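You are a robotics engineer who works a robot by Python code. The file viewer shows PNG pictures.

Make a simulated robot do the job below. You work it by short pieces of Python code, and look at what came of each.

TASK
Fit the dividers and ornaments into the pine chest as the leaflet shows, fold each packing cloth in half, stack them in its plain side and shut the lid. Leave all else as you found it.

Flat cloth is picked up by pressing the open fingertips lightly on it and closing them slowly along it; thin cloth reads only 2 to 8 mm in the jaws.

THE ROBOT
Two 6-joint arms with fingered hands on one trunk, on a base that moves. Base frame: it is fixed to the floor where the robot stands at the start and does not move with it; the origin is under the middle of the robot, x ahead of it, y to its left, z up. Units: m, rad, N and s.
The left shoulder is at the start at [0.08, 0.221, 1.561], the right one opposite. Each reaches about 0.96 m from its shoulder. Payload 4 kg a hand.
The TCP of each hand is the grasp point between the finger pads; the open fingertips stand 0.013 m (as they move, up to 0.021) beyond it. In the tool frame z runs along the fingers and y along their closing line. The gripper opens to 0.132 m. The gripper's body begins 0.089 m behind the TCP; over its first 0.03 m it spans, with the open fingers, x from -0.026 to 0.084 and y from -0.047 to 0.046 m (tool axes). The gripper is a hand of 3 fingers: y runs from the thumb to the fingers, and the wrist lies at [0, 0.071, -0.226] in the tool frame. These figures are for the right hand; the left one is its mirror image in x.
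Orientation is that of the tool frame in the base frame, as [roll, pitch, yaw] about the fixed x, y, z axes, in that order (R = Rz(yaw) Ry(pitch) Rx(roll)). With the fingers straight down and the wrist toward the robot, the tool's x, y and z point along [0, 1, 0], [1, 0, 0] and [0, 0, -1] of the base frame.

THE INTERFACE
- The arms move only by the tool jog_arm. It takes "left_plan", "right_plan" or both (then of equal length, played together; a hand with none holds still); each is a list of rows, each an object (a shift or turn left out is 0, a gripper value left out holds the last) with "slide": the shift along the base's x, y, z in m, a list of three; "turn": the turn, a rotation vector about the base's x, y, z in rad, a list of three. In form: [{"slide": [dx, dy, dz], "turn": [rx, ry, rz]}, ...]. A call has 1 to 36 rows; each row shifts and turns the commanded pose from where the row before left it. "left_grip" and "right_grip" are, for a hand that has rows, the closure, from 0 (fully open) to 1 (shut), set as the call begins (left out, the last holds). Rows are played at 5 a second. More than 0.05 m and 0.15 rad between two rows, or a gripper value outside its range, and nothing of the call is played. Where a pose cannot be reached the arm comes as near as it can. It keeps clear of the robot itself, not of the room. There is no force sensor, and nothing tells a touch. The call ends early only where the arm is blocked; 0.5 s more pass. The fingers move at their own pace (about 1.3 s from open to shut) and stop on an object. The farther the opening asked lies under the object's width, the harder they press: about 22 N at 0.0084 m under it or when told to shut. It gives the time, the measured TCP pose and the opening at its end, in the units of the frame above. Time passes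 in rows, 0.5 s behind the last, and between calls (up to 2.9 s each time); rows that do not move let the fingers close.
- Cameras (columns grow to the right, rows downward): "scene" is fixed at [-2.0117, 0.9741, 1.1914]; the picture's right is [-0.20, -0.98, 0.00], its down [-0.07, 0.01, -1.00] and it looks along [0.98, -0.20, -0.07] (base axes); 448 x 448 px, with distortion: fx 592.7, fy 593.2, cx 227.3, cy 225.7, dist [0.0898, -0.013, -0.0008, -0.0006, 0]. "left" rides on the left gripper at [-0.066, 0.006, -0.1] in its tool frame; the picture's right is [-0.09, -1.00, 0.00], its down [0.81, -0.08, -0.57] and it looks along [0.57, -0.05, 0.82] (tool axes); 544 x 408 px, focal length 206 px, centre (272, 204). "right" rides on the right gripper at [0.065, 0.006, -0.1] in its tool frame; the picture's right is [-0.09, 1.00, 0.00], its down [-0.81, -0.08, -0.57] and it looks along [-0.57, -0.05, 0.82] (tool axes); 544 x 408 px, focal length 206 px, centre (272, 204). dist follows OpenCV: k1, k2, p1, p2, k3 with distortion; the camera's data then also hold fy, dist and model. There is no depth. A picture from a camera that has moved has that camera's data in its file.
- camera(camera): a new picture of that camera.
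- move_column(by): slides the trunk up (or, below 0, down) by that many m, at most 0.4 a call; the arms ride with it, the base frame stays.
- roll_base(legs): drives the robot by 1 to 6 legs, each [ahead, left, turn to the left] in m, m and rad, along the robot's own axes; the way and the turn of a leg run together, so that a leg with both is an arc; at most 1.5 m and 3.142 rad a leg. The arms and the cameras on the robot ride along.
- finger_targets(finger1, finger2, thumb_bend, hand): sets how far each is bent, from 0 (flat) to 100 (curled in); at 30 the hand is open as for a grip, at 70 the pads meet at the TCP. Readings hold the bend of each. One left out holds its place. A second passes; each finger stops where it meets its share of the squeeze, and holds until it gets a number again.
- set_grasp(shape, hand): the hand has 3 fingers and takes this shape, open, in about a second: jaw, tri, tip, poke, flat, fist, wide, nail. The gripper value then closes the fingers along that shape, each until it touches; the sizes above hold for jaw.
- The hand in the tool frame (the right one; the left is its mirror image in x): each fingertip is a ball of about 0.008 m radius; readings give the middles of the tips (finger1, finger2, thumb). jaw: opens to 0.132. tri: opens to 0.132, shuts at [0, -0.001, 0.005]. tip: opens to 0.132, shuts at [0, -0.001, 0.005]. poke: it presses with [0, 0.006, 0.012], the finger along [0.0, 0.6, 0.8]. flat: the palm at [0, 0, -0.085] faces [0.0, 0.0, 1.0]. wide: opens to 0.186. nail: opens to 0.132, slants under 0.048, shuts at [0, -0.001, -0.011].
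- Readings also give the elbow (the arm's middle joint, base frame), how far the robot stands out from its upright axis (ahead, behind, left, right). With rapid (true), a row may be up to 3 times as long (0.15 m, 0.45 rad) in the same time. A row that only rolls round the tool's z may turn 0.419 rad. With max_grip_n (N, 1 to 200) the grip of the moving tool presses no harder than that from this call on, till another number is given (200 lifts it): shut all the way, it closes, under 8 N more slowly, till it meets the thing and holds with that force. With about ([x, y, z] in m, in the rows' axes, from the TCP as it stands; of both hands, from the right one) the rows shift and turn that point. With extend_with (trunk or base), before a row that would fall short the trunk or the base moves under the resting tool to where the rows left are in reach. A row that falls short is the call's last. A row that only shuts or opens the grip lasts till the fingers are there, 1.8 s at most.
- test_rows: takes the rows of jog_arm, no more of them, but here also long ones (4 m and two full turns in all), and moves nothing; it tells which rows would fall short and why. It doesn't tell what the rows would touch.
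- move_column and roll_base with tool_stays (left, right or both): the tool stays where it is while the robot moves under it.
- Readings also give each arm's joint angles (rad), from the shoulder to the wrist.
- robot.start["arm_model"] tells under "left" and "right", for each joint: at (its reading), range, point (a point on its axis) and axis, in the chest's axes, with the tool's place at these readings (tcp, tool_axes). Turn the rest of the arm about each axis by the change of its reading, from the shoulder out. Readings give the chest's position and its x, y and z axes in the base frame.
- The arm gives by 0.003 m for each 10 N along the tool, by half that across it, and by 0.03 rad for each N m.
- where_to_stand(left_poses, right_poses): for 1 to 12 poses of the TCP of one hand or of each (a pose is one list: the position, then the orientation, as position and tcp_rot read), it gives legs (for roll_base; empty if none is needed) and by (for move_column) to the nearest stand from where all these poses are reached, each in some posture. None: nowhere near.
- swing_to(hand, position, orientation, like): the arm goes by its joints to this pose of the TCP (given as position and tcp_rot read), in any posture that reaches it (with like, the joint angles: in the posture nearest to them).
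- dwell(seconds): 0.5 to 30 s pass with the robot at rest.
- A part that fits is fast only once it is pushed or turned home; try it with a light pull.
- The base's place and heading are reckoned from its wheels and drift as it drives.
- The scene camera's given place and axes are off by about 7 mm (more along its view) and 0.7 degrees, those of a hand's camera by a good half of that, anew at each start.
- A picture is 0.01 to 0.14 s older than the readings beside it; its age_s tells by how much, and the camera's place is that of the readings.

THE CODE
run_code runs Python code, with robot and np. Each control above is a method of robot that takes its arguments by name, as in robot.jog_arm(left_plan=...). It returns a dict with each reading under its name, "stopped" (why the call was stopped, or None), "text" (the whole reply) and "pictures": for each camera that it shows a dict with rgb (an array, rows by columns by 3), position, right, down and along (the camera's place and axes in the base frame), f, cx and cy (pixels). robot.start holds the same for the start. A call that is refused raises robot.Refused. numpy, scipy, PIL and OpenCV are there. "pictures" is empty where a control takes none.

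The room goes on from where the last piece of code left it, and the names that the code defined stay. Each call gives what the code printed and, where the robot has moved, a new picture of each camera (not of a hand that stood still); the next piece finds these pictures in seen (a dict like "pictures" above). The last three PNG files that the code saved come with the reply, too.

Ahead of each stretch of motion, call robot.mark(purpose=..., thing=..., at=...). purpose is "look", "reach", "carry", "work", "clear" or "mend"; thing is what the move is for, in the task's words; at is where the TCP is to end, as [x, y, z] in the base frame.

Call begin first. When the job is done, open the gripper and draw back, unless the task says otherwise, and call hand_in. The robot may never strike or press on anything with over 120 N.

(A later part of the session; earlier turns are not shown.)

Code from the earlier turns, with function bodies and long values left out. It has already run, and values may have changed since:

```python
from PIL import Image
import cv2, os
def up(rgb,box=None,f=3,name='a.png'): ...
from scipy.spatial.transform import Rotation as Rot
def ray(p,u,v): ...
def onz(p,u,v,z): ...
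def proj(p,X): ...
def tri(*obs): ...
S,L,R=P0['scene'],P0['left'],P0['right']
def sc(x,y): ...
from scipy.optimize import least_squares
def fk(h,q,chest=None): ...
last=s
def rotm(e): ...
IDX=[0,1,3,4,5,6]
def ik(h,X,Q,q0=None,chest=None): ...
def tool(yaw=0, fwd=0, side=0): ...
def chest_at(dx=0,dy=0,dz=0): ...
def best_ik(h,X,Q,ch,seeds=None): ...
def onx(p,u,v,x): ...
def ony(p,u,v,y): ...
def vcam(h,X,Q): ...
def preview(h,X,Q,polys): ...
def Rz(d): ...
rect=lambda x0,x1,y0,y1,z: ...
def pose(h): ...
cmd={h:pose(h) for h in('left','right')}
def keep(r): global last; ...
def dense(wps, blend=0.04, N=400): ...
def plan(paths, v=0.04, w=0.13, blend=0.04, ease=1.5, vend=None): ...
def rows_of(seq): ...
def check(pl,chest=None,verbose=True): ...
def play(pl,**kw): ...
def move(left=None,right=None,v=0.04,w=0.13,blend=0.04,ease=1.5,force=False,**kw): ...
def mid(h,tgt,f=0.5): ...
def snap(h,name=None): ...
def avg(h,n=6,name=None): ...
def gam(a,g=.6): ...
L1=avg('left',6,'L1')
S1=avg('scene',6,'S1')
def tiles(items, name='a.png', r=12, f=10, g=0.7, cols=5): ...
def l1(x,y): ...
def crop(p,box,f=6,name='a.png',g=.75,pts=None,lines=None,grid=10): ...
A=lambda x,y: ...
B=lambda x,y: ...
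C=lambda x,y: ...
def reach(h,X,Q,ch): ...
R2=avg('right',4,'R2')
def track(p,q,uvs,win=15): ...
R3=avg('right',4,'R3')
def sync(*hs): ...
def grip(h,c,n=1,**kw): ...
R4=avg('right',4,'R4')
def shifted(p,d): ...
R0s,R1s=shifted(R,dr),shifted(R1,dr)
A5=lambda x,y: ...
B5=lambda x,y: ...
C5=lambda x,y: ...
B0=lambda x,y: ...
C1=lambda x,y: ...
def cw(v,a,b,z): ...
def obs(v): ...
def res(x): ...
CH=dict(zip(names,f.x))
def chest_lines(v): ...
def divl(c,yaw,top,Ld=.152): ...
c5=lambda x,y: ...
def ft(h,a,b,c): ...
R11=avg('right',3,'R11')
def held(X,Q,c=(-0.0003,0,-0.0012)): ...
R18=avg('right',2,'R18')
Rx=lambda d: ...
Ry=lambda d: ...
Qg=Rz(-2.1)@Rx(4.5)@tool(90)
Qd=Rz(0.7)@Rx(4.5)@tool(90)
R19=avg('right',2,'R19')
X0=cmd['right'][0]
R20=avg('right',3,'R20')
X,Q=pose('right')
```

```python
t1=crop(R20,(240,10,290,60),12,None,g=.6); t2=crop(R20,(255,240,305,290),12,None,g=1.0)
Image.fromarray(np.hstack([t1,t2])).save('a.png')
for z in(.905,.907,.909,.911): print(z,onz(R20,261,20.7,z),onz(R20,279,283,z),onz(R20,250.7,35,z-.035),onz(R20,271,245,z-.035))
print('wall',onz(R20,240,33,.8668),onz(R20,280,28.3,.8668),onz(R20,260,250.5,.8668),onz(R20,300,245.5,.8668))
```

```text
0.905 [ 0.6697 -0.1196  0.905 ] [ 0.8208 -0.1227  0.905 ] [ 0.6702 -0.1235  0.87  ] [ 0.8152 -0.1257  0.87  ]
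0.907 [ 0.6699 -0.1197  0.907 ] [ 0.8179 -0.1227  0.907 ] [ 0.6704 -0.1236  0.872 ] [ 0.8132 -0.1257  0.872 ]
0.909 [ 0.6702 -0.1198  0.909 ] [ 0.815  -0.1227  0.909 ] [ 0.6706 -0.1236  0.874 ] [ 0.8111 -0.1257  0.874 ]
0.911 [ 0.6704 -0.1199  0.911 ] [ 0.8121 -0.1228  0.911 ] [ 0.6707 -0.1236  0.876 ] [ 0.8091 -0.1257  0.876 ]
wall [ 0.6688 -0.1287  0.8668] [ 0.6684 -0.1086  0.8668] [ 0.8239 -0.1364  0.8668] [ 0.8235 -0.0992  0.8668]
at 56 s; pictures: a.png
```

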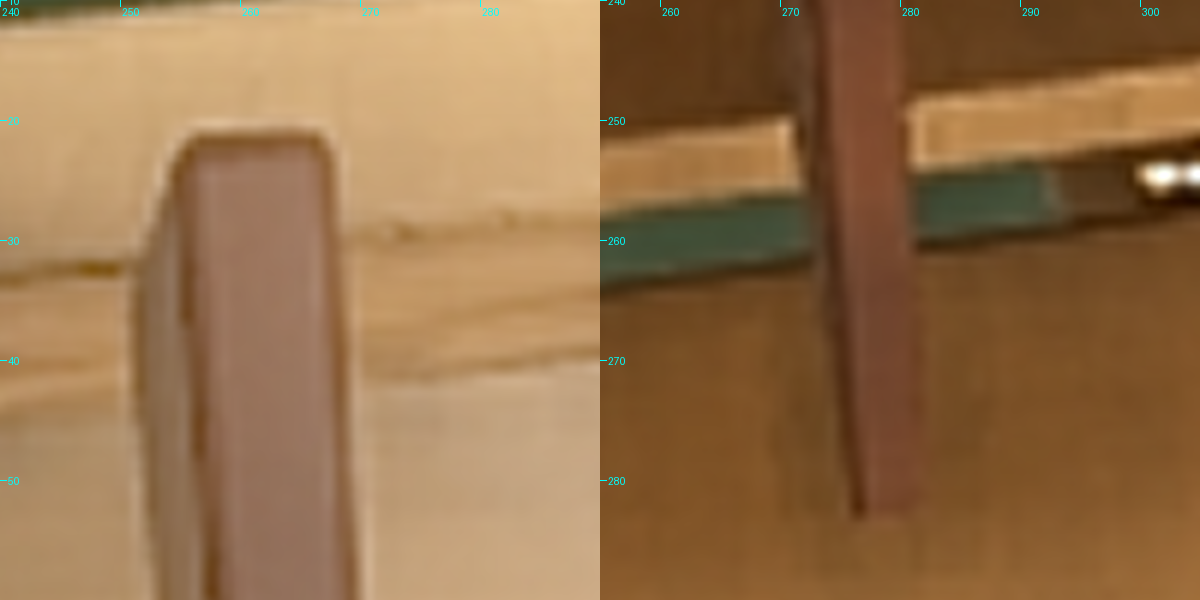

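```python
sync('right'); Qe=Rz(1.6)@Rx(1.8)@cmd['right'][1]
move(right=[([0.7463,-0.1215,0.899],Qe),([0.7463,-0.1215,0.852],Qe),([0.7463,-0.1215,0.8365],Qe)],v=[0.008,0.016,0.007],w=.04,blend=[.001,0],ease=1)
print(last['right_fingertips'])
if last['right_position'][2]<0.8385:
    robot.mark(purpose='clear',thing='third divider',at=[0.7463,-0.1215,0.8365])
    grip('right',0.89,n=2)
R21=avg('right',3,'R21')
crop(R21,(150,0,400,300),4,'a.png',g=.6,lines=[divl([.7462,-.1218],.0105,.827),divl([.7455,-.0521],.0105,.827)])
```

```text
right 8 rows, worst ik 0.0 min [ 0.03  0.15  1.07 -0.62 -1.48 -1.6 ] max [ 0.05  0.21  1.33 -0.59 -1.28 -1.49]
right at [ 0.7463 -0.1213  0.8367] err mm [0.  0.2 0.2] rot err [ 0.002 -0.005 -0.   ] w 0.0009
[[0.0113, 0.0085, 0.005], [-0.0127, 0.008, 0.005], [0.0003, -0.0078, 0.003]]
right width 0.0151 [[0.0126, 0.0152, 0.0049], [-0.0118, 0.0151, 0.0053], [-0.0004, -0.0164, 0.0039]] [66.0, 66.0, 65.0] [0.7462, -0.1217, 0.8369]
at 59 s; pictures: scene, right, a.png
```

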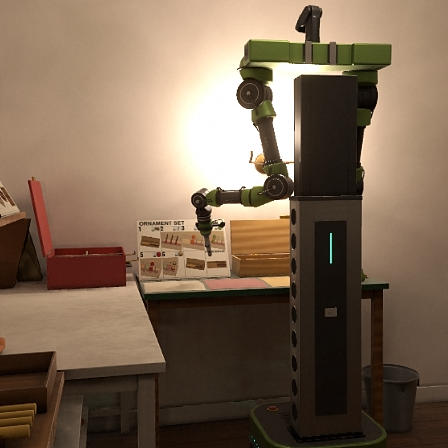

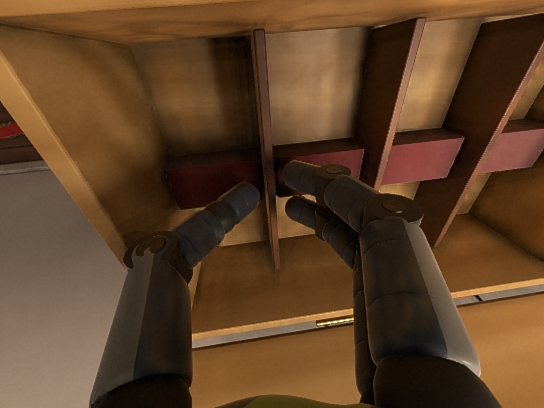

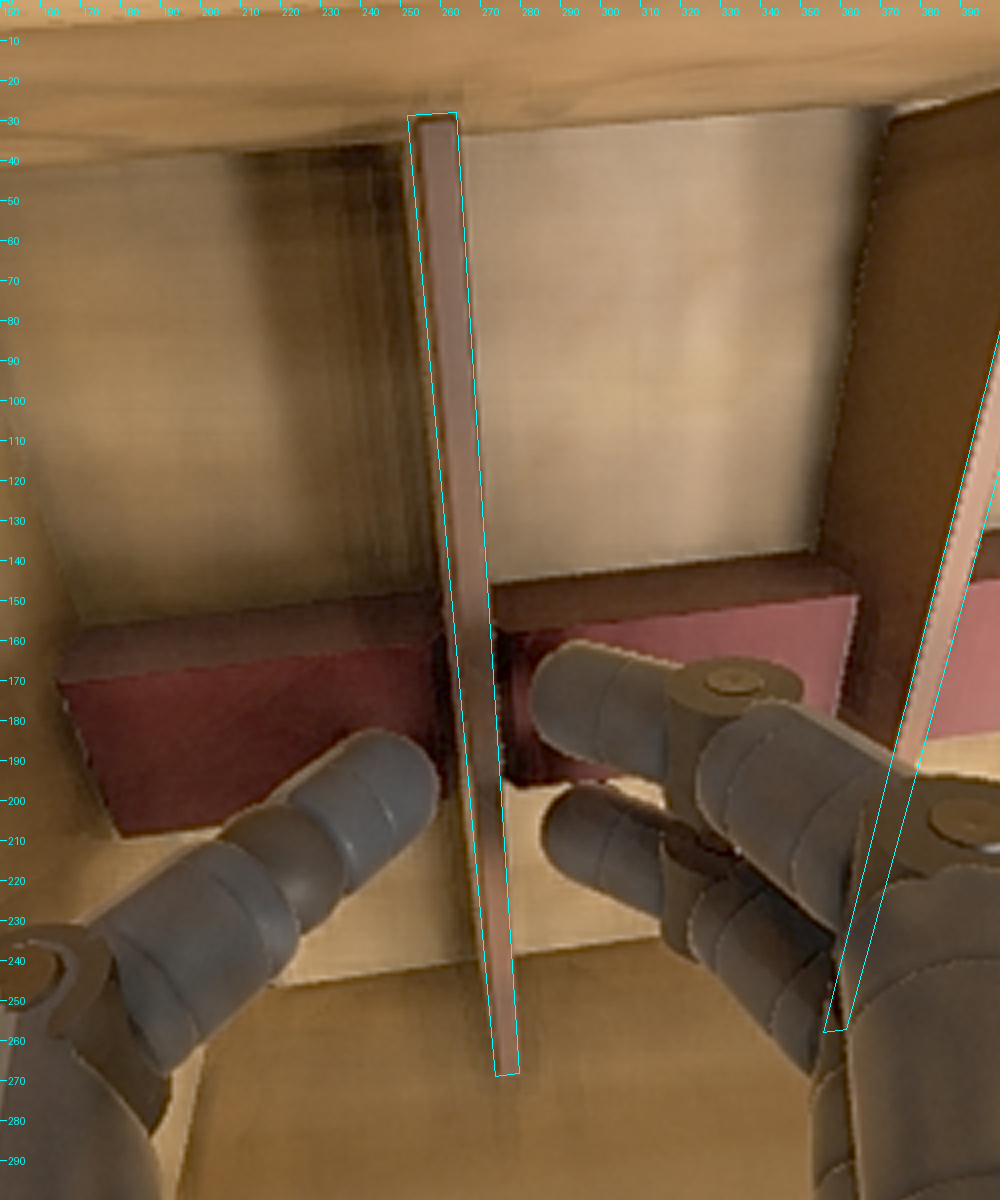

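```python
t=[crop(R2,(200,5,380,110),6,None,g=.7)]
t[0].save('a.png')
im=Image.new('RGB',(1440,960))
for i,(p,b) in enumerate([(R2,(295,140,355,210)),(R3,(335,135,415,215)),(R4,(350,160,455,265)),(R11,(385,140,495,240)),(R19,(434,140,544,250))]):
    f=470/max(b[2]-b[0],b[3]-b[1]); im.paste(crop(p,b,f,None,g=.6),(480*(i%3),480*(i//3)))
im.paste(crop(S1,(312,252,359,290),10,None,g=.6),(960,480))
im.save('b.png')
im=Image.new('RGB',(1440,760))
for i,(b) in enumerate([(138,113,170,145),(160,195,192,222),(268,250,300,275),(277,308,305,333)]):
    im.paste(Image.fromarray(np.rot90(np.array(crop(L1,b,11,None,g=.8,grid=0)),-1)),(360*i,0))
im.paste(crop(S1,(270,208,300,228),18,None,g=.8),(0,380)); im.paste(crop(S1,(20,170,50,195),15,None,g=.8),(560,380))
im.save('c.png')
```

```text
at 59 s; pictures: a.png, b.png, c.png
```

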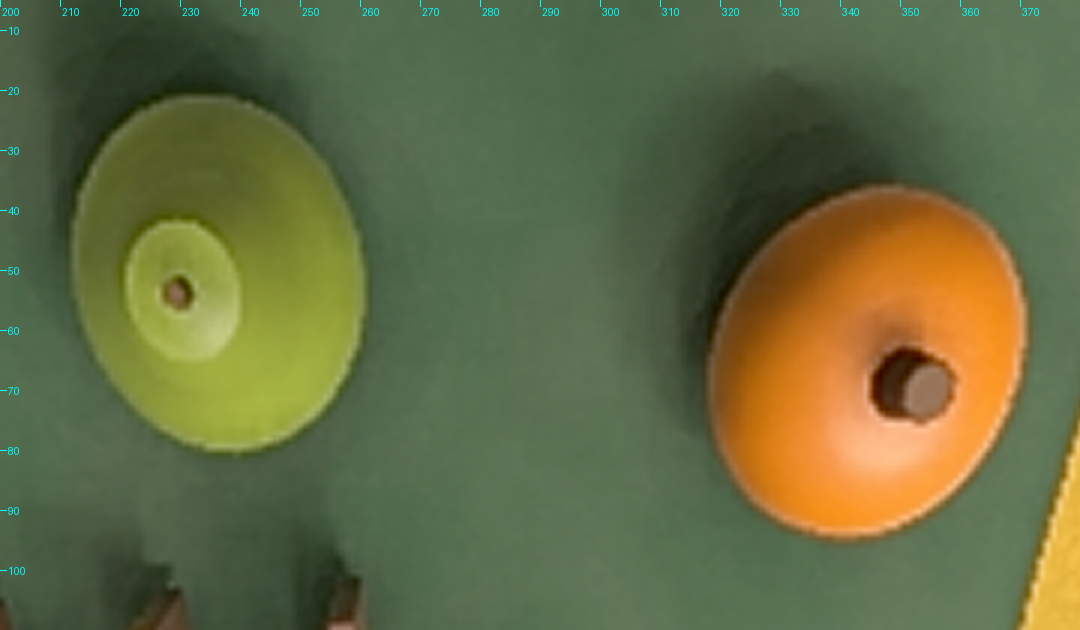

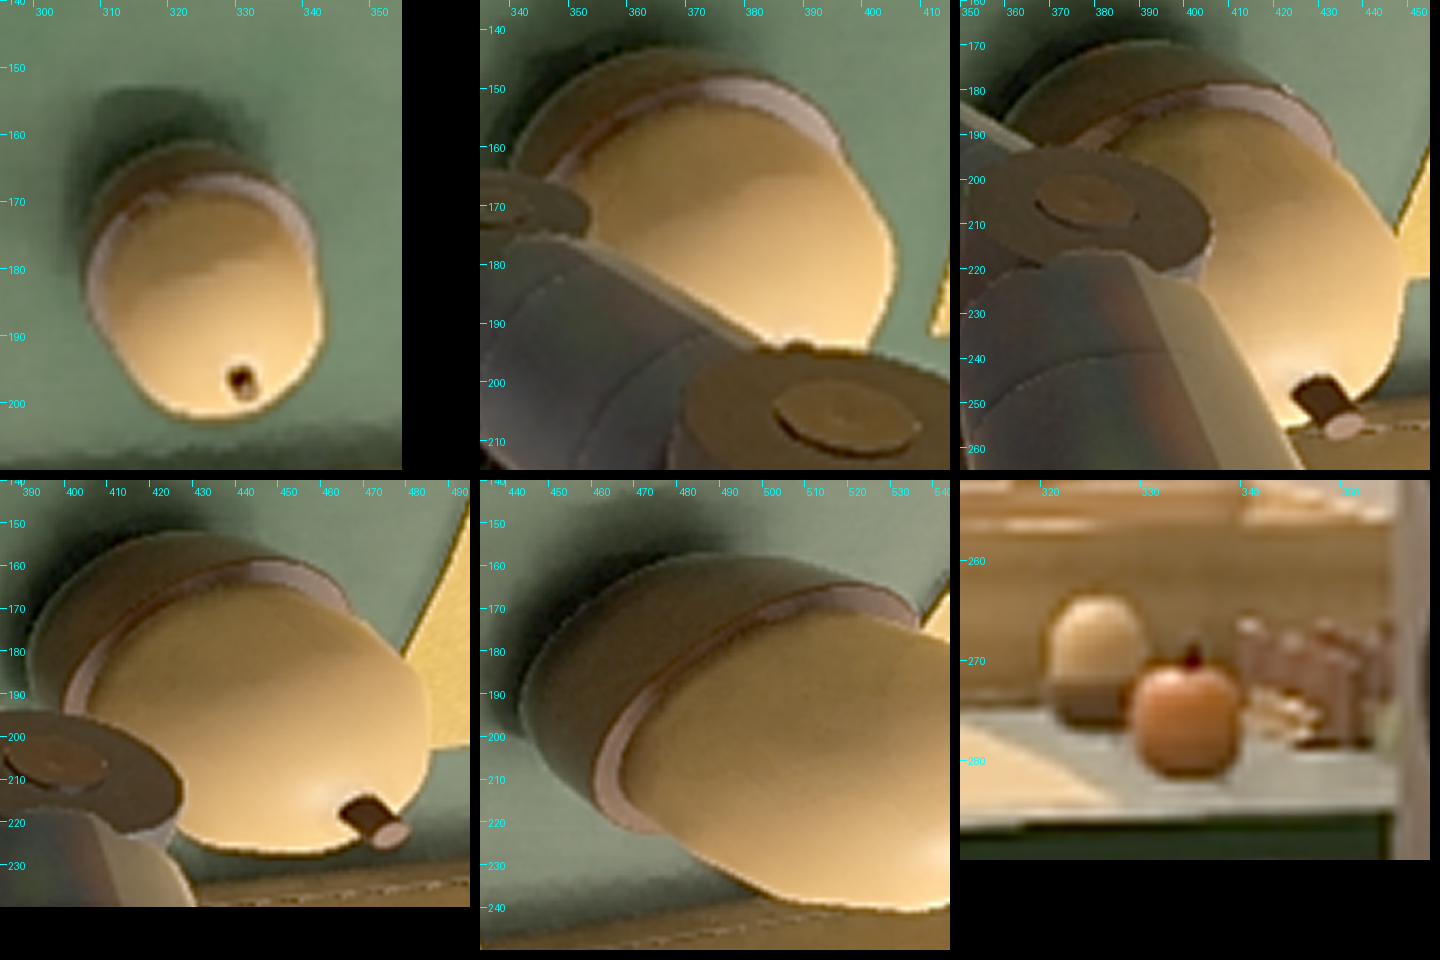

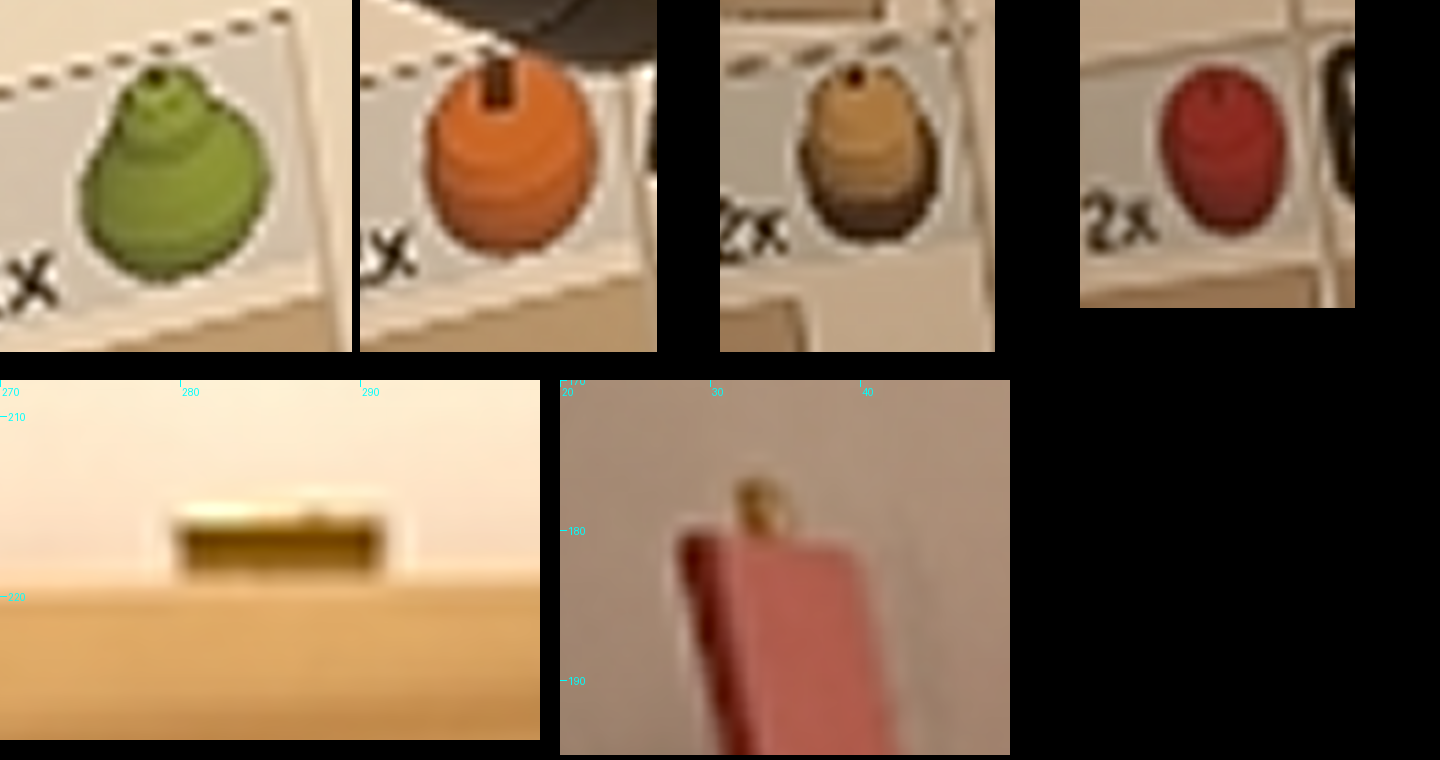

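```python
ac,e=tri((R4,435.5,255.5),(R11,476.5,222),(R2,331.5,198.3)); print('acorn stem top',ac,e)
print('stem base',tri((R4,429.5,247.5),(R11,469,217.5),(R2,330.5,196)))
def mask_of(p,kind):
    a=p['rgb'].astype(float); r,g,b=a[...,0],a[...,1],a[...,2]
    if kind=='pear': return (g>b*1.8)&(g>r*1.02)&(r>b*1.5)&(g>25)
    return r>g*1.02
def hull_profile(views,c,zs):
    out=[]
    for z in zs:
        best=[]
        for p,m in views:
            for r in np.arange(0.001,.04,.0003):
                th=np.linspace(0,2*np.pi,90); uv=proj(p,np.c_[c[0]+r*np.cos(th),c[1]+r*np.sin(th),np.full(90,z)])
                ok=(uv[:,0]>0)&(uv[:,0]<543)&(uv[:,1]>0)&(uv[:,1]<407)
                if (~m[uv[ok,1].astype(int),uv[ok,0].astype(int)]).sum()>2: break
            best.append(round(r,4))
        out.append(best)
    return out
def notgreen(p):
    a=p['rgb'].astype(float); return ~((a[...,1]>a[...,0]*1.12))
zs=np.arange(.78,.85,.004)
for z,r in zip(zs,hull_profile([(p,notgreen(p)) for p in(R2,R3,R4,R11,R19)],ac,zs)): print(round(z,3),r)
def circ(p,m,seed,z):
    n,lab=cv2.connectedComponents(m.astype(np.uint8)); k=(lab==lab[seed[1],seed[0]]).astype(np.uint8)
    c=max(cv2.findContours(k,cv2.RETR_EXTERNAL,cv2.CHAIN_APPROX_NONE)[0],key=len)[:,0]+.5
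    P=np.array([onz(p,u,v,z)[:2] for u,v in c]); f=least_squares(lambda x:np.linalg.norm(P-x[:2],axis=1)-x[2],[*P.mean(0),.02],loss='soft_l1',f_scale=.001); return f.x
print('pumpkin',circ(R2,mask_of(R2,'o'),(335,70),.806),'stem top',[onz(R2,354.7,70.2,z) for z in(.835,.84,.845)],'stem r',np.linalg.norm(onz(R2,350.5,70,.84)-onz(R2,359,70,.84)))
print('pear',circ(R2,mask_of(R2,'pear'),(245,60),.80),'stem top',[onz(R2,229.6,53.7,z) for z in(.845,.85,.855)],'neck d',np.linalg.norm(onz(R2,221,53,.838)-onz(R2,240,53,.838)))
print('scene scale', np.linalg.norm(onx(S1,335,270,.44)-onx(S1,335,271,.44)), 'tab', onx(S1,280,215.6,.868),onx(S1,291.2,215.6,.868),onx(S1,285,219.3,.868), 'lid corners',onx(S,*sc(551,151),.862),onx(S,*sc(1100,141),.868))
```

```text
acorn stem top [ 0.5772 -0.0133  0.8493] [[-0.6, -0.4], [0.5, 0.9], [0.1, -0.3]]
stem base (array([ 0.5779, -0.013 ,  0.8436]), [[-1.1, 0.4], [0.6, 0.1], [0.2, -0.3]])
0.78 [np.float64(0.0157), np.float64(0.0169), np.float64(0.0133), np.float64(0.0142), np.float64(0.0142)]
0.784 [np.float64(0.0181), np.float64(0.0187), np.float64(0.0166), np.float64(0.0175), np.float64(0.019)]
0.788 [np.float64(0.0199), np.float64(0.0208), np.float64(0.0196), np.float64(0.0199), np.float64(0.0217)]
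0.792 [np.float64(0.0214), np.float64(0.0217), np.float64(0.022), np.float64(0.0223), np.float64(0.0247)]
0.796 [np.float64(0.0229), np.float64(0.0226), np.float64(0.0235), np.float64(0.0229), np.float64(0.0268)]
0.8 [np.float64(0.0238), np.float64(0.0232), np.float64(0.0241), np.float64(0.0238), np.float64(0.0301)]
0.804 [np.float64(0.0244), np.float64(0.0238), np.float64(0.025), np.float64(0.0244), np.float64(0.0337)]
0.808 [np.float64(0.025), np.float64(0.0244), np.float64(0.025), np.float64(0.0244), np.float64(0.0376)]
0.812 [np.float64(0.0244), np.float64(0.0235), np.float64(0.0238), np.float64(0.0232), np.float64(0.0397)]
0.816 [np.float64(0.0235), np.float64(0.0226), np.float64(0.0226), np.float64(0.022), np.float64(0.0397)]
0.82 [np.float64(0.0229), np.float64(0.0217), np.float64(0.022), np.float64(0.0214), np.float64(0.0397)]
0.824 [np.float64(0.0223), np.float64(0.0211), np.float64(0.0214), np.float64(0.0208), np.float64(0.0397)]
0.828 [np.float64(0.0217), np.float64(0.0205), np.float64(0.0208), np.float64(0.0217), np.float64(0.0397)]
0.832 [np.float64(0.0208), np.float64(0.0196), np.float64(0.0199), np.float64(0.0244), np.float64(0.0397)]
0.836 [np.float64(0.0184), np.float64(0.0169), np.float64(0.0169), np.float64(0.0268), np.float64(0.0397)]
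0.84 [np.float64(0.0154), np.float64(0.0139), np.float64(0.0154), np.float64(0.031), np.float64(0.0397)]
0.844 [np.float64(0.0124), np.float64(0.0109), np.float64(0.0163), np.float64(0.0088), np.float64(0.0397)]
0.848 [np.float64(0.0091), np.float64(0.0088), np.float64(0.0175), np.float64(0.0049), np.float64(0.0397)]
pumpkin [ 0.4447 -0.0023  0.0264] stem top [array([ 0.4447, -0.0009,  0.835 ]), array([ 0.4441, -0.0026,  0.84  ]), array([ 0.4435, -0.0042,  0.845 ])] stem r 0.00754848362418721
pear [ 0.4234 -0.1099  0.0247] stem top [array([ 0.4227, -0.1097,  0.845 ]), array([ 0.4226, -0.1089,  0.85  ]), array([ 0.4225, -0.1081,  0.855 ])] neck d 0.01627267474679959
scene scale 0.004428648295110059 tab [0.868  0.1188 1.0403] [0.868  0.0598 1.0397] [0.868  0.0924 1.0213] lid corners [0.862  0.3769 1.0204] [ 0.868  -0.2017  1.0235]
at 59 s; pictures: none, as the robot has not moved
```

```python
def qof(h,X,Q,q0=None,ch=None):
    q,e=ik(h,np.array(X,float),Q,q0,ch); return q[IDX].round(2),round(e,4)
sync()
for X in([.66,-.08,.91],[.6,-.06,.91],[.52,-.04,.90]):
    for lean in(0,10,20): print(X,lean,qof('right',X,tool(0,lean),[0,0,0,1.3,0,-1.7,0]))
for X,yw in(([.456,-.021,.82],-60),([.456,-.021,.92],-60),([.456,-.021,.92],-75),([.6,0,.92],-60),([.715,.033,.92],-45),([.715,.033,.92],-50),([.715,.033,.841],-45)):
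    print(X,yw,qof('right',X,tool(yw),[0,0,0,1.3,.5,-1.7,.7]))
S2=avg('scene',3,'S2')
for u,v in((263,163),(250,150),(250,162),(299,152),(299,162)): print('lamp',onx(S1,u,v,.88).round(3),onx(S1,u,v,.94).round(3))
crop(S1,(235,135,315,185),12,'a.png',g=1.6)
```

```text
[0.66, -0.08, 0.91] 0 (array([ 0.07,  0.08,  1.29, -0.05, -1.92, -0.08]), np.float64(0.0742))
[0.66, -0.08, 0.91] 10 (array([ 0.07, -0.05,  1.54, -0.04, -1.92, -0.08]), np.float64(0.0389))
[0.66, -0.08, 0.91] 20 (array([ 0.08, -0.11,  1.68, -0.03, -1.92, -0.08]), np.float64(0.0))
[0.6, -0.06, 0.91] 0 (array([ 0.02, -0.16,  1.56, -0.01, -1.92, -0.02]), np.float64(0.0772))
[0.6, -0.06, 0.91] 10 (array([ 0.02, -0.23,  1.72, -0.01, -1.92, -0.02]), np.float64(0.0378))
[0.6, -0.06, 0.91] 20 (array([ 0.02, -0.28,  1.83, -0.01, -1.9 , -0.03]), np.float64(0.0))
[0.52, -0.04, 0.9] 0 (array([-0.06, -0.37,  1.75,  0.04, -1.92,  0.07]), np.float64(0.0623))
[0.52, -0.04, 0.9] 10 (array([-0.06, -0.41,  1.86,  0.03, -1.92,  0.07]), np.float64(0.021))
[0.52, -0.04, 0.9] 20 (array([-0.07, -0.48,  1.94,  0.02, -1.81,  0.07]), np.float64(0.0))
[0.456, -0.021, 0.82] -60 (array([ 0.16, -0.44,  1.64,  0.52, -1.67,  0.81]), np.float64(0.0))
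[0.456, -0.021, 0.92] -60 (array([ 0.16, -0.53,  2.  ,  0.56, -1.9 ,  0.96]), np.float64(0.0))
[0.456, -0.021, 0.92] -75 (array([ 0.22, -0.57,  2.02,  0.62, -1.78,  1.12]), np.float64(0.0))
[0.6, 0, 0.92] -60 (array([ 0.02, -0.15,  1.72,  0.62, -1.91,  1.13]), np.float64(0.0))
[0.715, 0.033, 0.92] -45 (array([-0.09,  0.2 ,  1.3 ,  0.55, -1.92,  0.96]), np.float64(0.0093))
[0.715, 0.033, 0.92] -50 (array([-0.07,  0.19,  1.33,  0.59, -1.92,  1.04]), np.float64(0.0))
[0.715, 0.033, 0.841] -45 (array([-0.08,  0.28,  0.96,  0.52, -1.72,  0.82]), np.float64(0.0))
lamp [0.88  0.205 1.304] [0.94  0.19  1.306]
lamp [0.88  0.273 1.368] [0.94  0.258 1.371]
lamp [0.88  0.272 1.309] [0.94  0.258 1.311]
lamp [0.88  0.018 1.36 ] [ 0.94  -0.002  1.364]
lamp [0.88  0.017 1.31 ] [ 0.94  -0.003  1.313]
at 59 s; pictures: a.png
```

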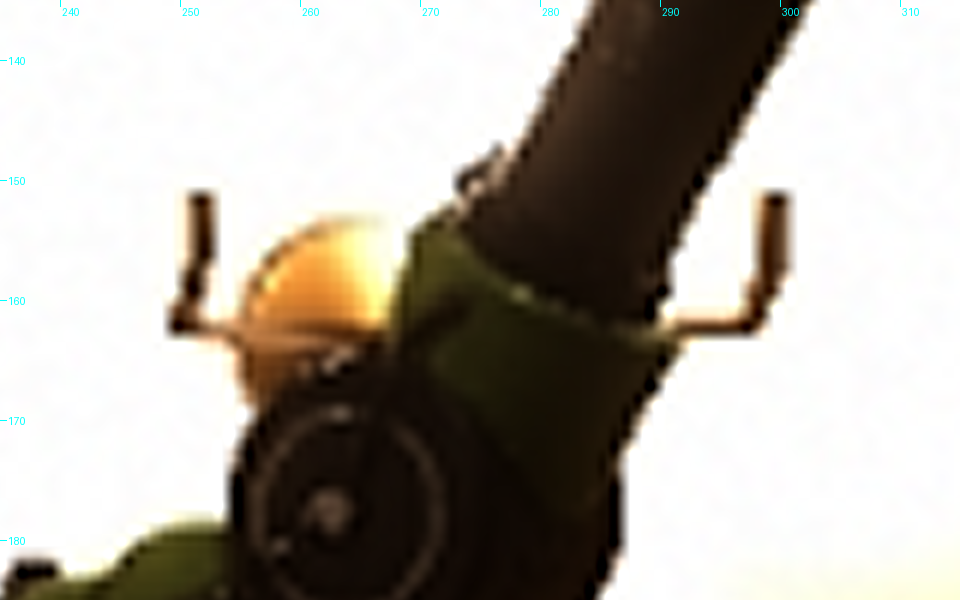

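```python
def tmove(left=None,right=None,v=0.04,w=0.13,blend=0.04,ease=1.5,dry=False,**kw):
    pl=plan({h:p for h,p in(('left',left),('right',right)) if p is not None},v,w,blend,ease)
    check(pl)
    t=robot.test_rows(**{h+'_plan':rows_of(sq)[:36] for h,sq in pl.items()})
    if 'fall short' in t['text']:
        print(t['text']); raise Exception('rows fall short')
    if dry: return pl
    return play(pl,**kw)
sync('right')
pk=np.array([0.4447,-0.0023]); Qp=tool(-60); OFF=0.0215
tp=np.r_[pk+OFF*Qp[:2,1],0.821]
robot.mark(purpose='reach',thing='pumpkin',at=tp.tolist())
tmove(right=[([0.744,-0.118,0.905],tool(88)),([0.66,-0.09,0.912],tool(45,15)),([0.57,-0.055,0.908],tool(0,24)),([0.49,-0.032,0.895],tool(-38,10)),(tp+[0,0,0.06],Qp)],v=0.035,w=0.14,blend=0.04,right_grip=0.6)
R22=avg('right',3,'R22'); up(gam(R22['rgb'],.75),None,2.5,'a.png'); print(last['right_fingertips'],last['right_bend'])
```

```text
right 23 rows, worst ik 0.0 min [-0.04 -0.5   1.08 -0.69 -1.87 -1.49] max [ 0.16  0.21  1.92  0.54 -1.28  0.9 ]
right at [ 0.4549 -0.0207  0.8814] err mm [-0.5  0.2  0.4] rot err [-0.001  0.003  0.001] w 0.0524
[[0.012, 0.0333, 0.0055], [-0.0125, 0.0342, 0.0042], [-0.0013, -0.0359, 0.0038]] [54.0, 54.0, 54.0]
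at 64 s; pictures: scene, right, a.png
```

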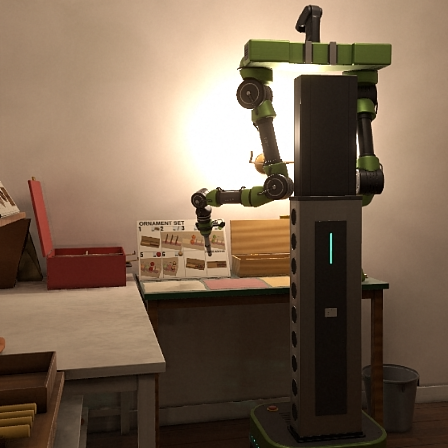

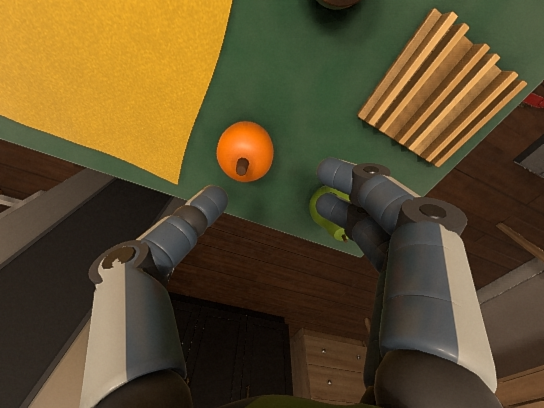

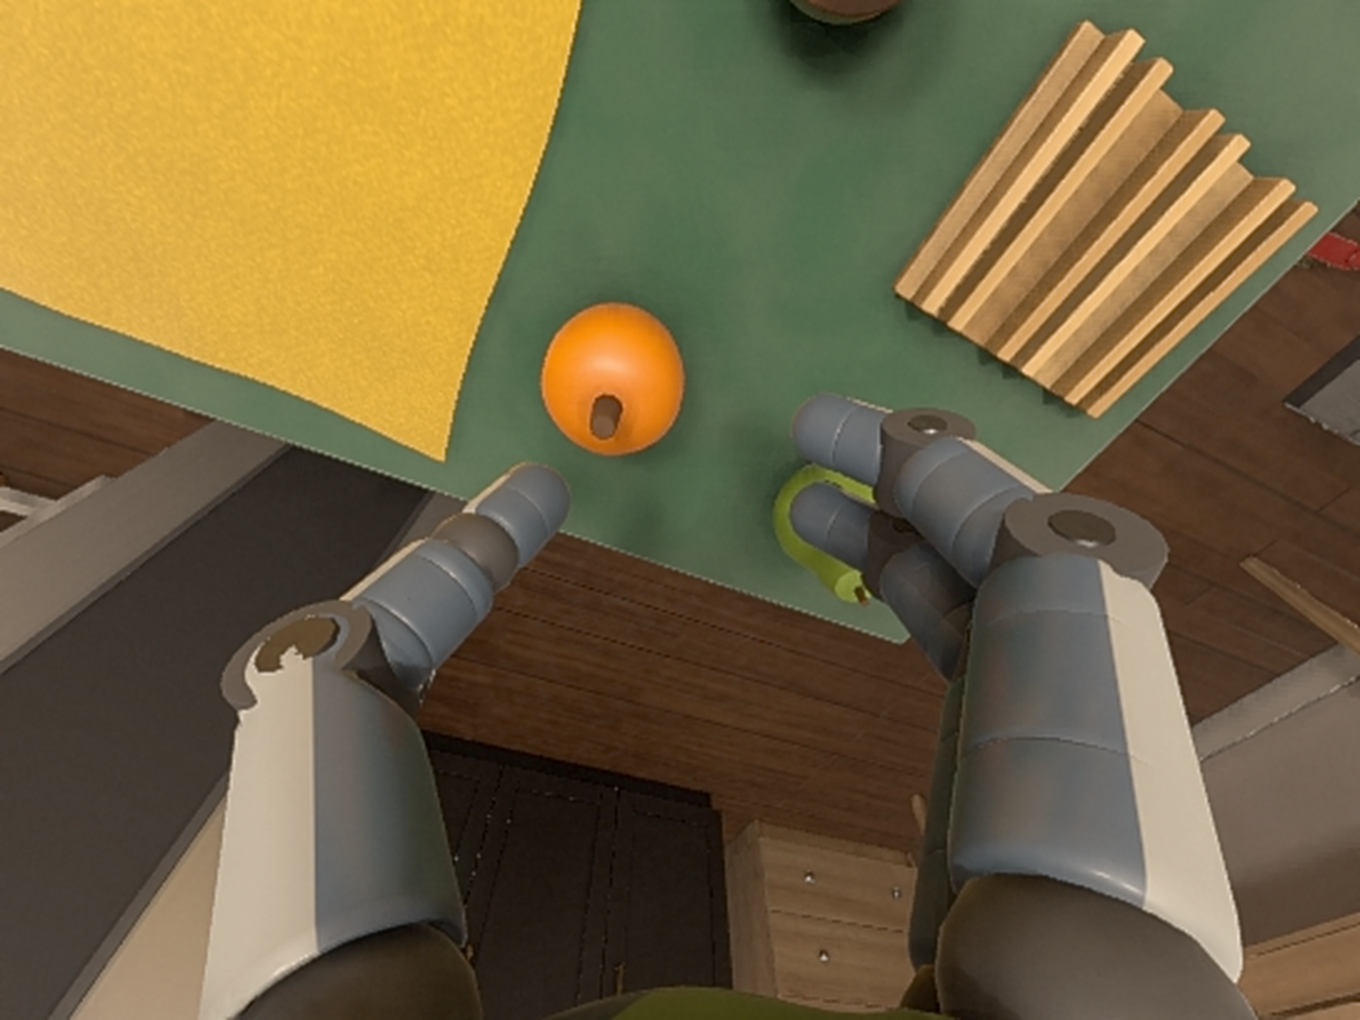

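```python
print('pumpkin stem',tri((R2,354.7,70.2),(R22,602/2.5,426/2.5)))
print('pear stem',tri((R2,229.6,53.7),(R22,864/2.5,600/2.5)))
print('table corner',tri((R0s,158/2.5,279/2.5),(R22,901/2.5,641/2.5)))
print('yellow near right', onz(R22,444/2.5,461/2.5,.782))
print('rack',[onz(R22,u/2.5,v/2.5,.788).round(3) for u,v in((895,291),(1097,415),(1086,22),(1315,210))])
print('pumpkin',circ(R22,mask_of(R22,'o'),(245,140),.806))
print(hull_profile([(R2,mask_of(R2,'o')),(R22,mask_of(R22,'o'))],[.4442,-.002],np.arange(.78,.834,.006)))
t1=crop(R22,(210,115,280,190),8,None); t2=crop(R22,(300,175,375,250),8,None); Image.fromarray(np.hstack([t1,t2])).save('a.png')
```

```text
pumpkin stem (array([ 0.4437, -0.0023,  0.8409]), [[0.8, -0.5], [0.9, -0.2]])
pear stem (array([ 0.4225, -0.1089,  0.8493]), [[0.1, -0.1], [0.2, -0.0]])
table corner (array([ 0.3515, -0.2132,  0.7775]), [[1.1, -0.3], [-0.1, 0.8]])
yellow near right [0.3679 0.0524 0.782 ]
rack [array([ 0.508, -0.08 ,  0.788]), array([ 0.505, -0.185,  0.788]), array([ 0.586, -0.084,  0.788]), array([ 0.585, -0.188,  0.788])]
pumpkin [ 0.4415 -0.0022  0.0271]
[[np.float64(0.0229), np.float64(0.0199)], [np.float64(0.0241), np.float64(0.0214)], [np.float64(0.0253), np.float64(0.0229)], [np.float64(0.0253), np.float64(0.0241)], [np.float64(0.0247), np.float64(0.0247)], [np.float64(0.0241), np.float64(0.025)], [np.float64(0.0229), np.float64(0.0244)], [np.float64(0.0205), np.float64(0.022)], [np.float64(0.0184), np.float64(0.019)]]
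at 64 s; pictures: a.png
```

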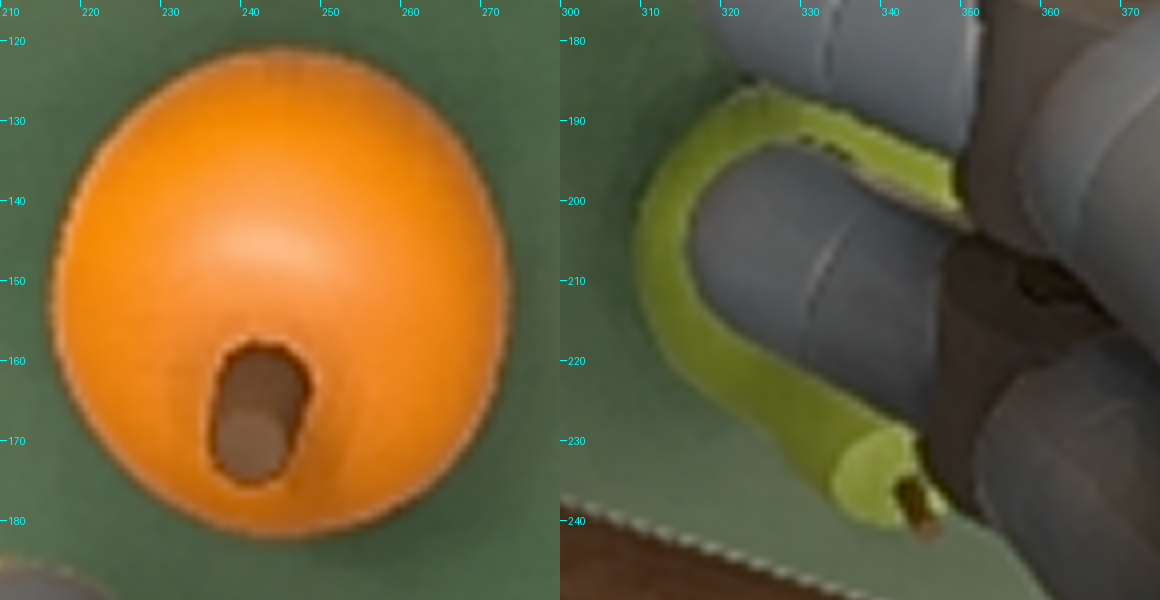

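```python
sync('right'); pk=np.array([0.4435,-0.002]); tp=np.r_[pk+OFF*Qp[:2,1],0.823]
tmove(right=[(tp+[0,0,0.03],Qp),(tp,Qp)],v=[0.012,0.015],blend=0,right_grip=0.27,max_grip_n=10)
print(last['right_fingertips'],last['right_bend'])
R23=avg('right',2,'R23')
tb=last['right_bend'][2]
ft('right',76,76,tb+1.5)
R24=avg('right',2,'R24')
t1=crop(R23,(90,90,480,280),3,None); t2=crop(R24,(90,90,480,280),3,None); Image.fromarray(np.vstack([t1,t2])).save('a.png')
```

```text
right 6 rows, worst ik 0.0 min [ 0.16 -0.5   1.65  0.52 -1.82  0.82] max [ 0.16 -0.44  1.86  0.54 -1.68  0.9 ]
right at [ 0.4543 -0.0204  0.8227] err mm [ 0.   0.2 -0.3] rot err [-0.002  0.005  0.001] w 0.0958
[[0.0121, 0.056, 0.0049], [-0.0125, 0.0557, 0.0052], [0.0006, -0.0565, 0.0038]] [41.0, 41.0, 41.0]
right width 0.0675 [[0.012, 0.0261, 0.0036], [-0.0124, 0.0264, 0.0038], [-0.0001, -0.0557, 0.0035]] [59.0, 59.0, 42.0] [0.4542, -0.0203, 0.8228]
at 67 s; pictures: scene, right, a.png
```

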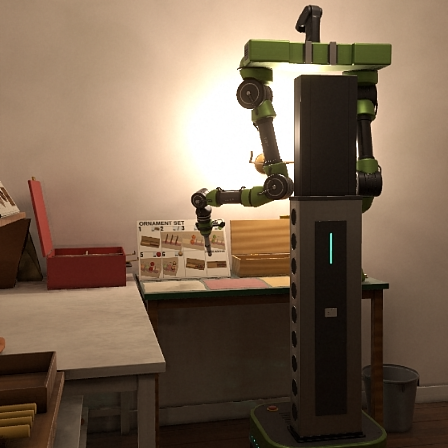

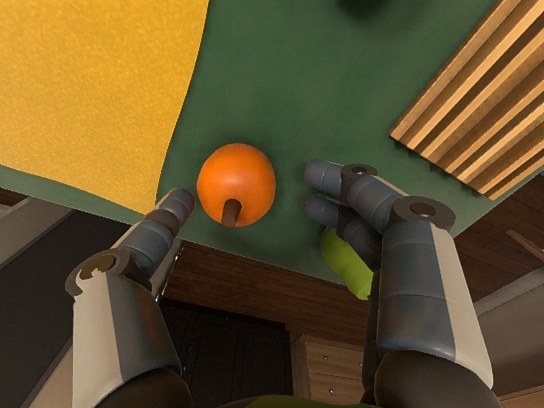

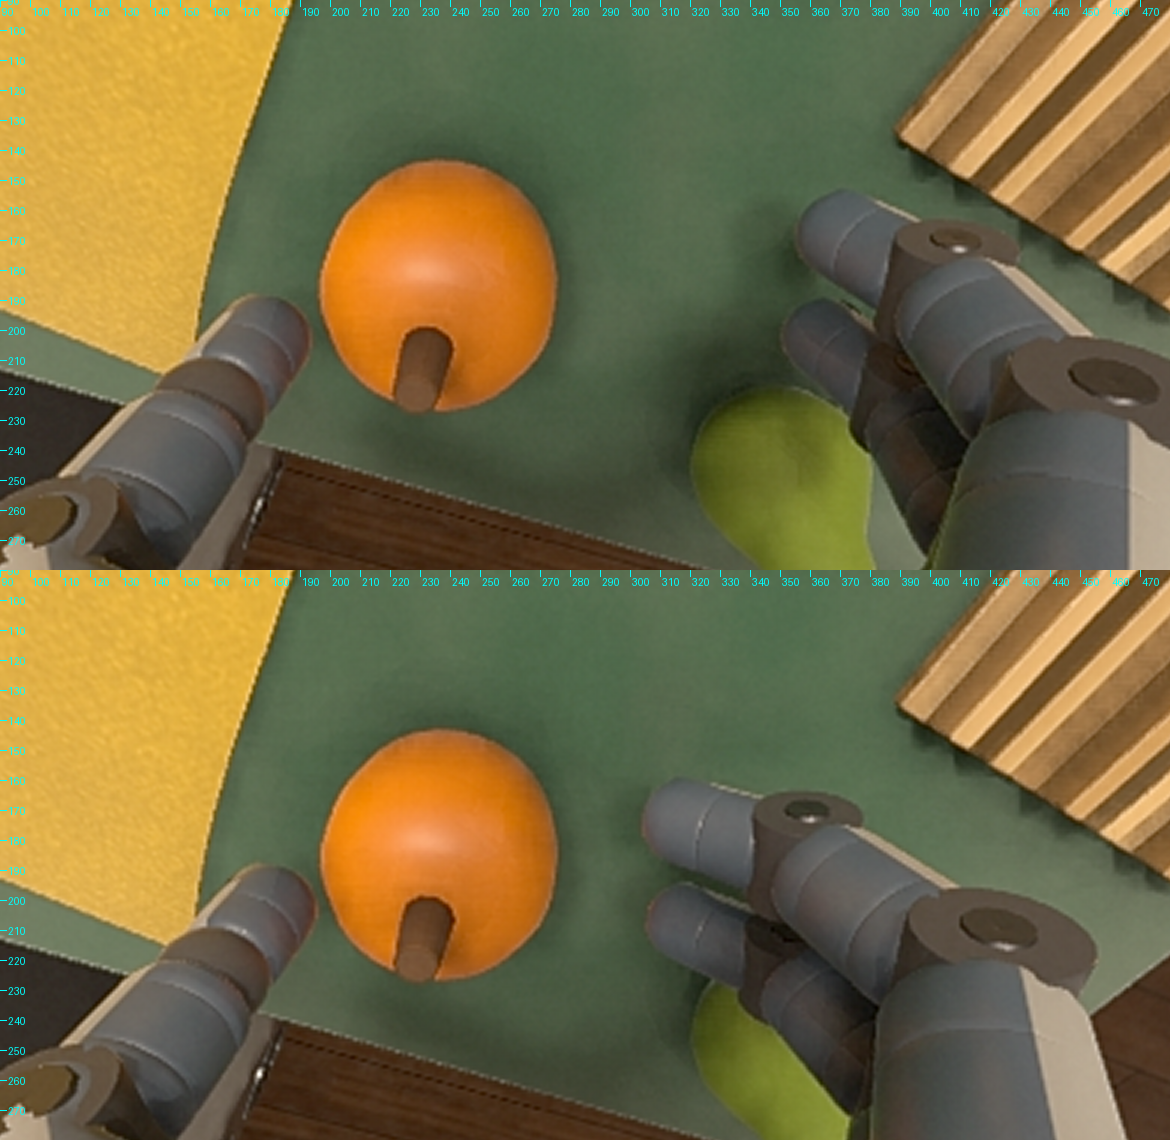

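```python
def st(h): print(h,'width',last[h+'_grip_width'],last[h+'_fingertips'],last[h+'_bend'],last[h+'_position'],'t',last['clock'])
keep(robot.dwell(seconds=0.5)); st('right')
R24=avg('right',2,'R24'); crop(R24,(90,90,480,300),3,'a.png')
```

```text
right width 0.0587 [[0.0115, 0.0163, 0.0018], [-0.0115, 0.0178, 0.0018], [-0.0001, -0.0557, 0.0035]] [66.0, 65.0, 42.0] [0.4542, -0.0203, 0.8228] t 67.9
at 68 s; pictures: scene, right, a.png
```

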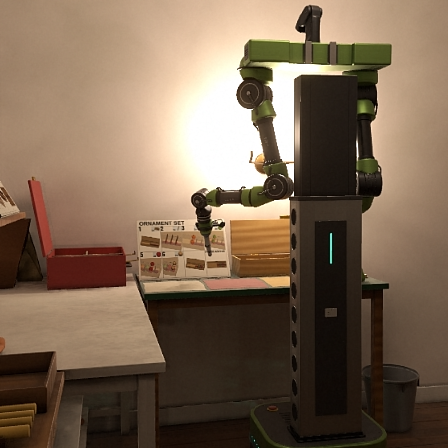

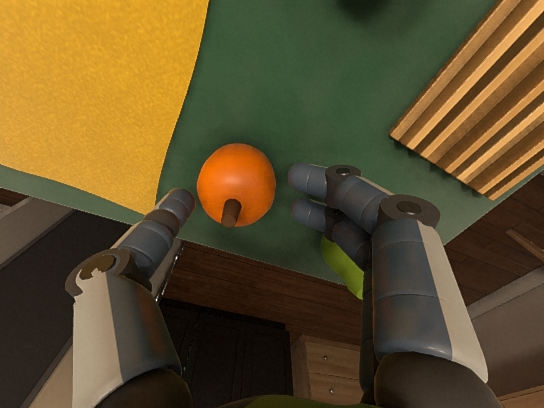

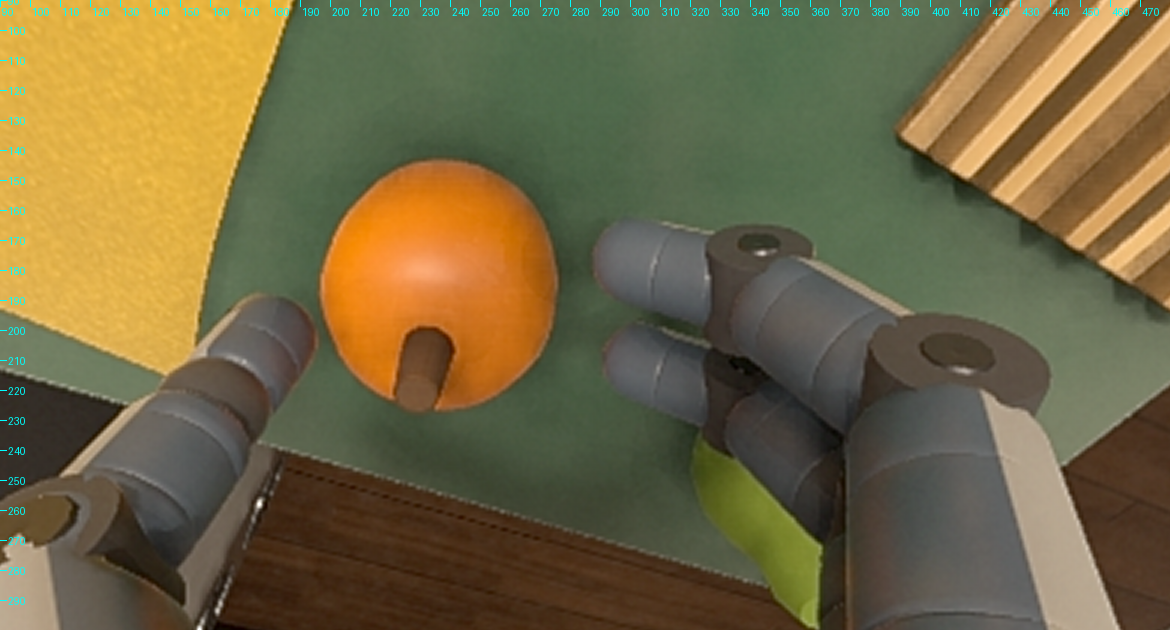

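```python
keep(robot.jog_arm(right_plan=[dict(slide=[0,0,-0.003]),{},{},{},{}])); st('right')
R24=avg('right',2,'R24'); crop(R24,(90,90,480,300),3,'a.png'); st('right')
```

```text
right width 0.0404 [[0.012, -0.0024, -0.0027], [-0.0118, -0.0026, -0.0022], [-0.0001, -0.0557, 0.0035]] [76.0, 76.0, 42.0] [0.4546, -0.0203, 0.8202] t 69.6
right width 0.0404 [[0.012, -0.0024, -0.0027], [-0.0118, -0.0026, -0.0022], [-0.0001, -0.0557, 0.0035]] [76.0, 76.0, 42.0] [0.4546, -0.0203, 0.8202] t 69.6
at 70 s; pictures: scene, right, a.png
```

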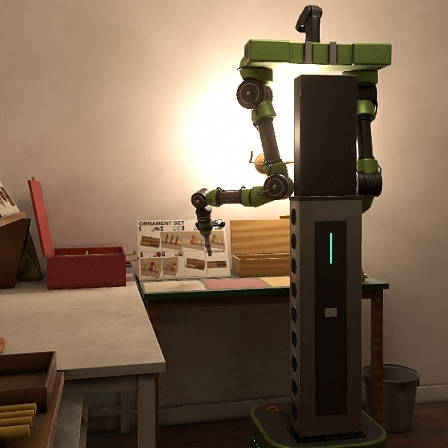

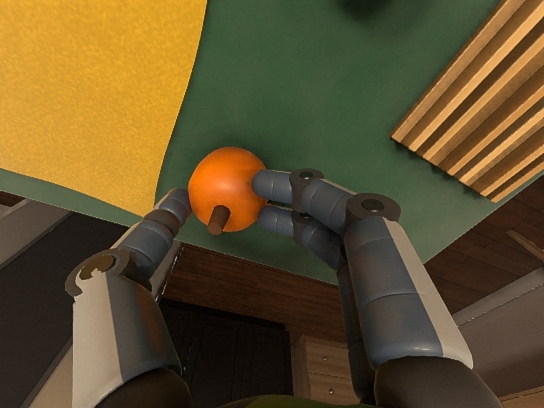

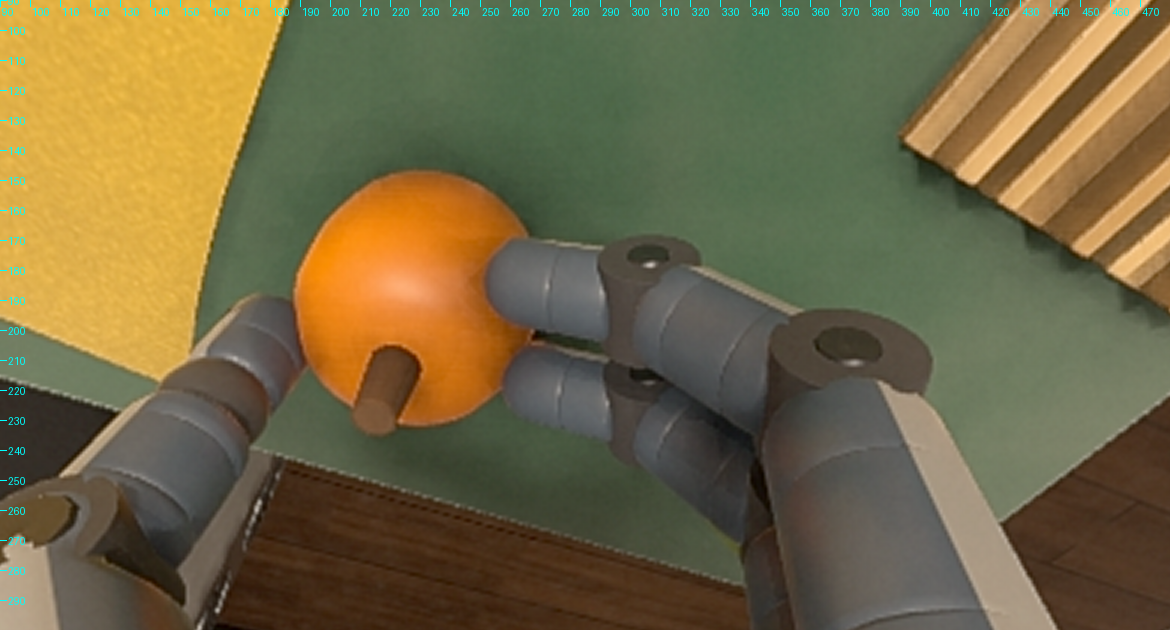

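```python
ft('right',None,None,47)
R25=avg('right',2,'R25'); crop(R25,(130,120,370,270),5,'a.png')
print(hull_profile([(R23,mask_of(R23,'o'))],[.4435,-.002],np.arange(.78,.834,.004)), circ(R23,mask_of(R23,'o'),(236,170),.805))
```

```text
right width 0.0379 [[0.0116, -0.0013, -0.0024], [-0.0125, -0.0013, -0.0023], [-0.0003, -0.0522, 0.0043]] [75.0, 75.0, 43.0] [0.4545, -0.0205, 0.8206]
[[np.float64(0.0196)], [np.float64(0.0208)], [np.float64(0.0223)], [np.float64(0.0235)], [np.float64(0.0247)], [np.float64(0.025)], [np.float64(0.0253)], [np.float64(0.025)], [np.float64(0.0247)], [np.float64(0.0238)], [np.float64(0.022)], [np.float64(0.0196)], [np.float64(0.0163)], [np.float64(0.013)]] [ 0.439  -0.0029  0.0295]
at 71 s; pictures: scene, a.png
```

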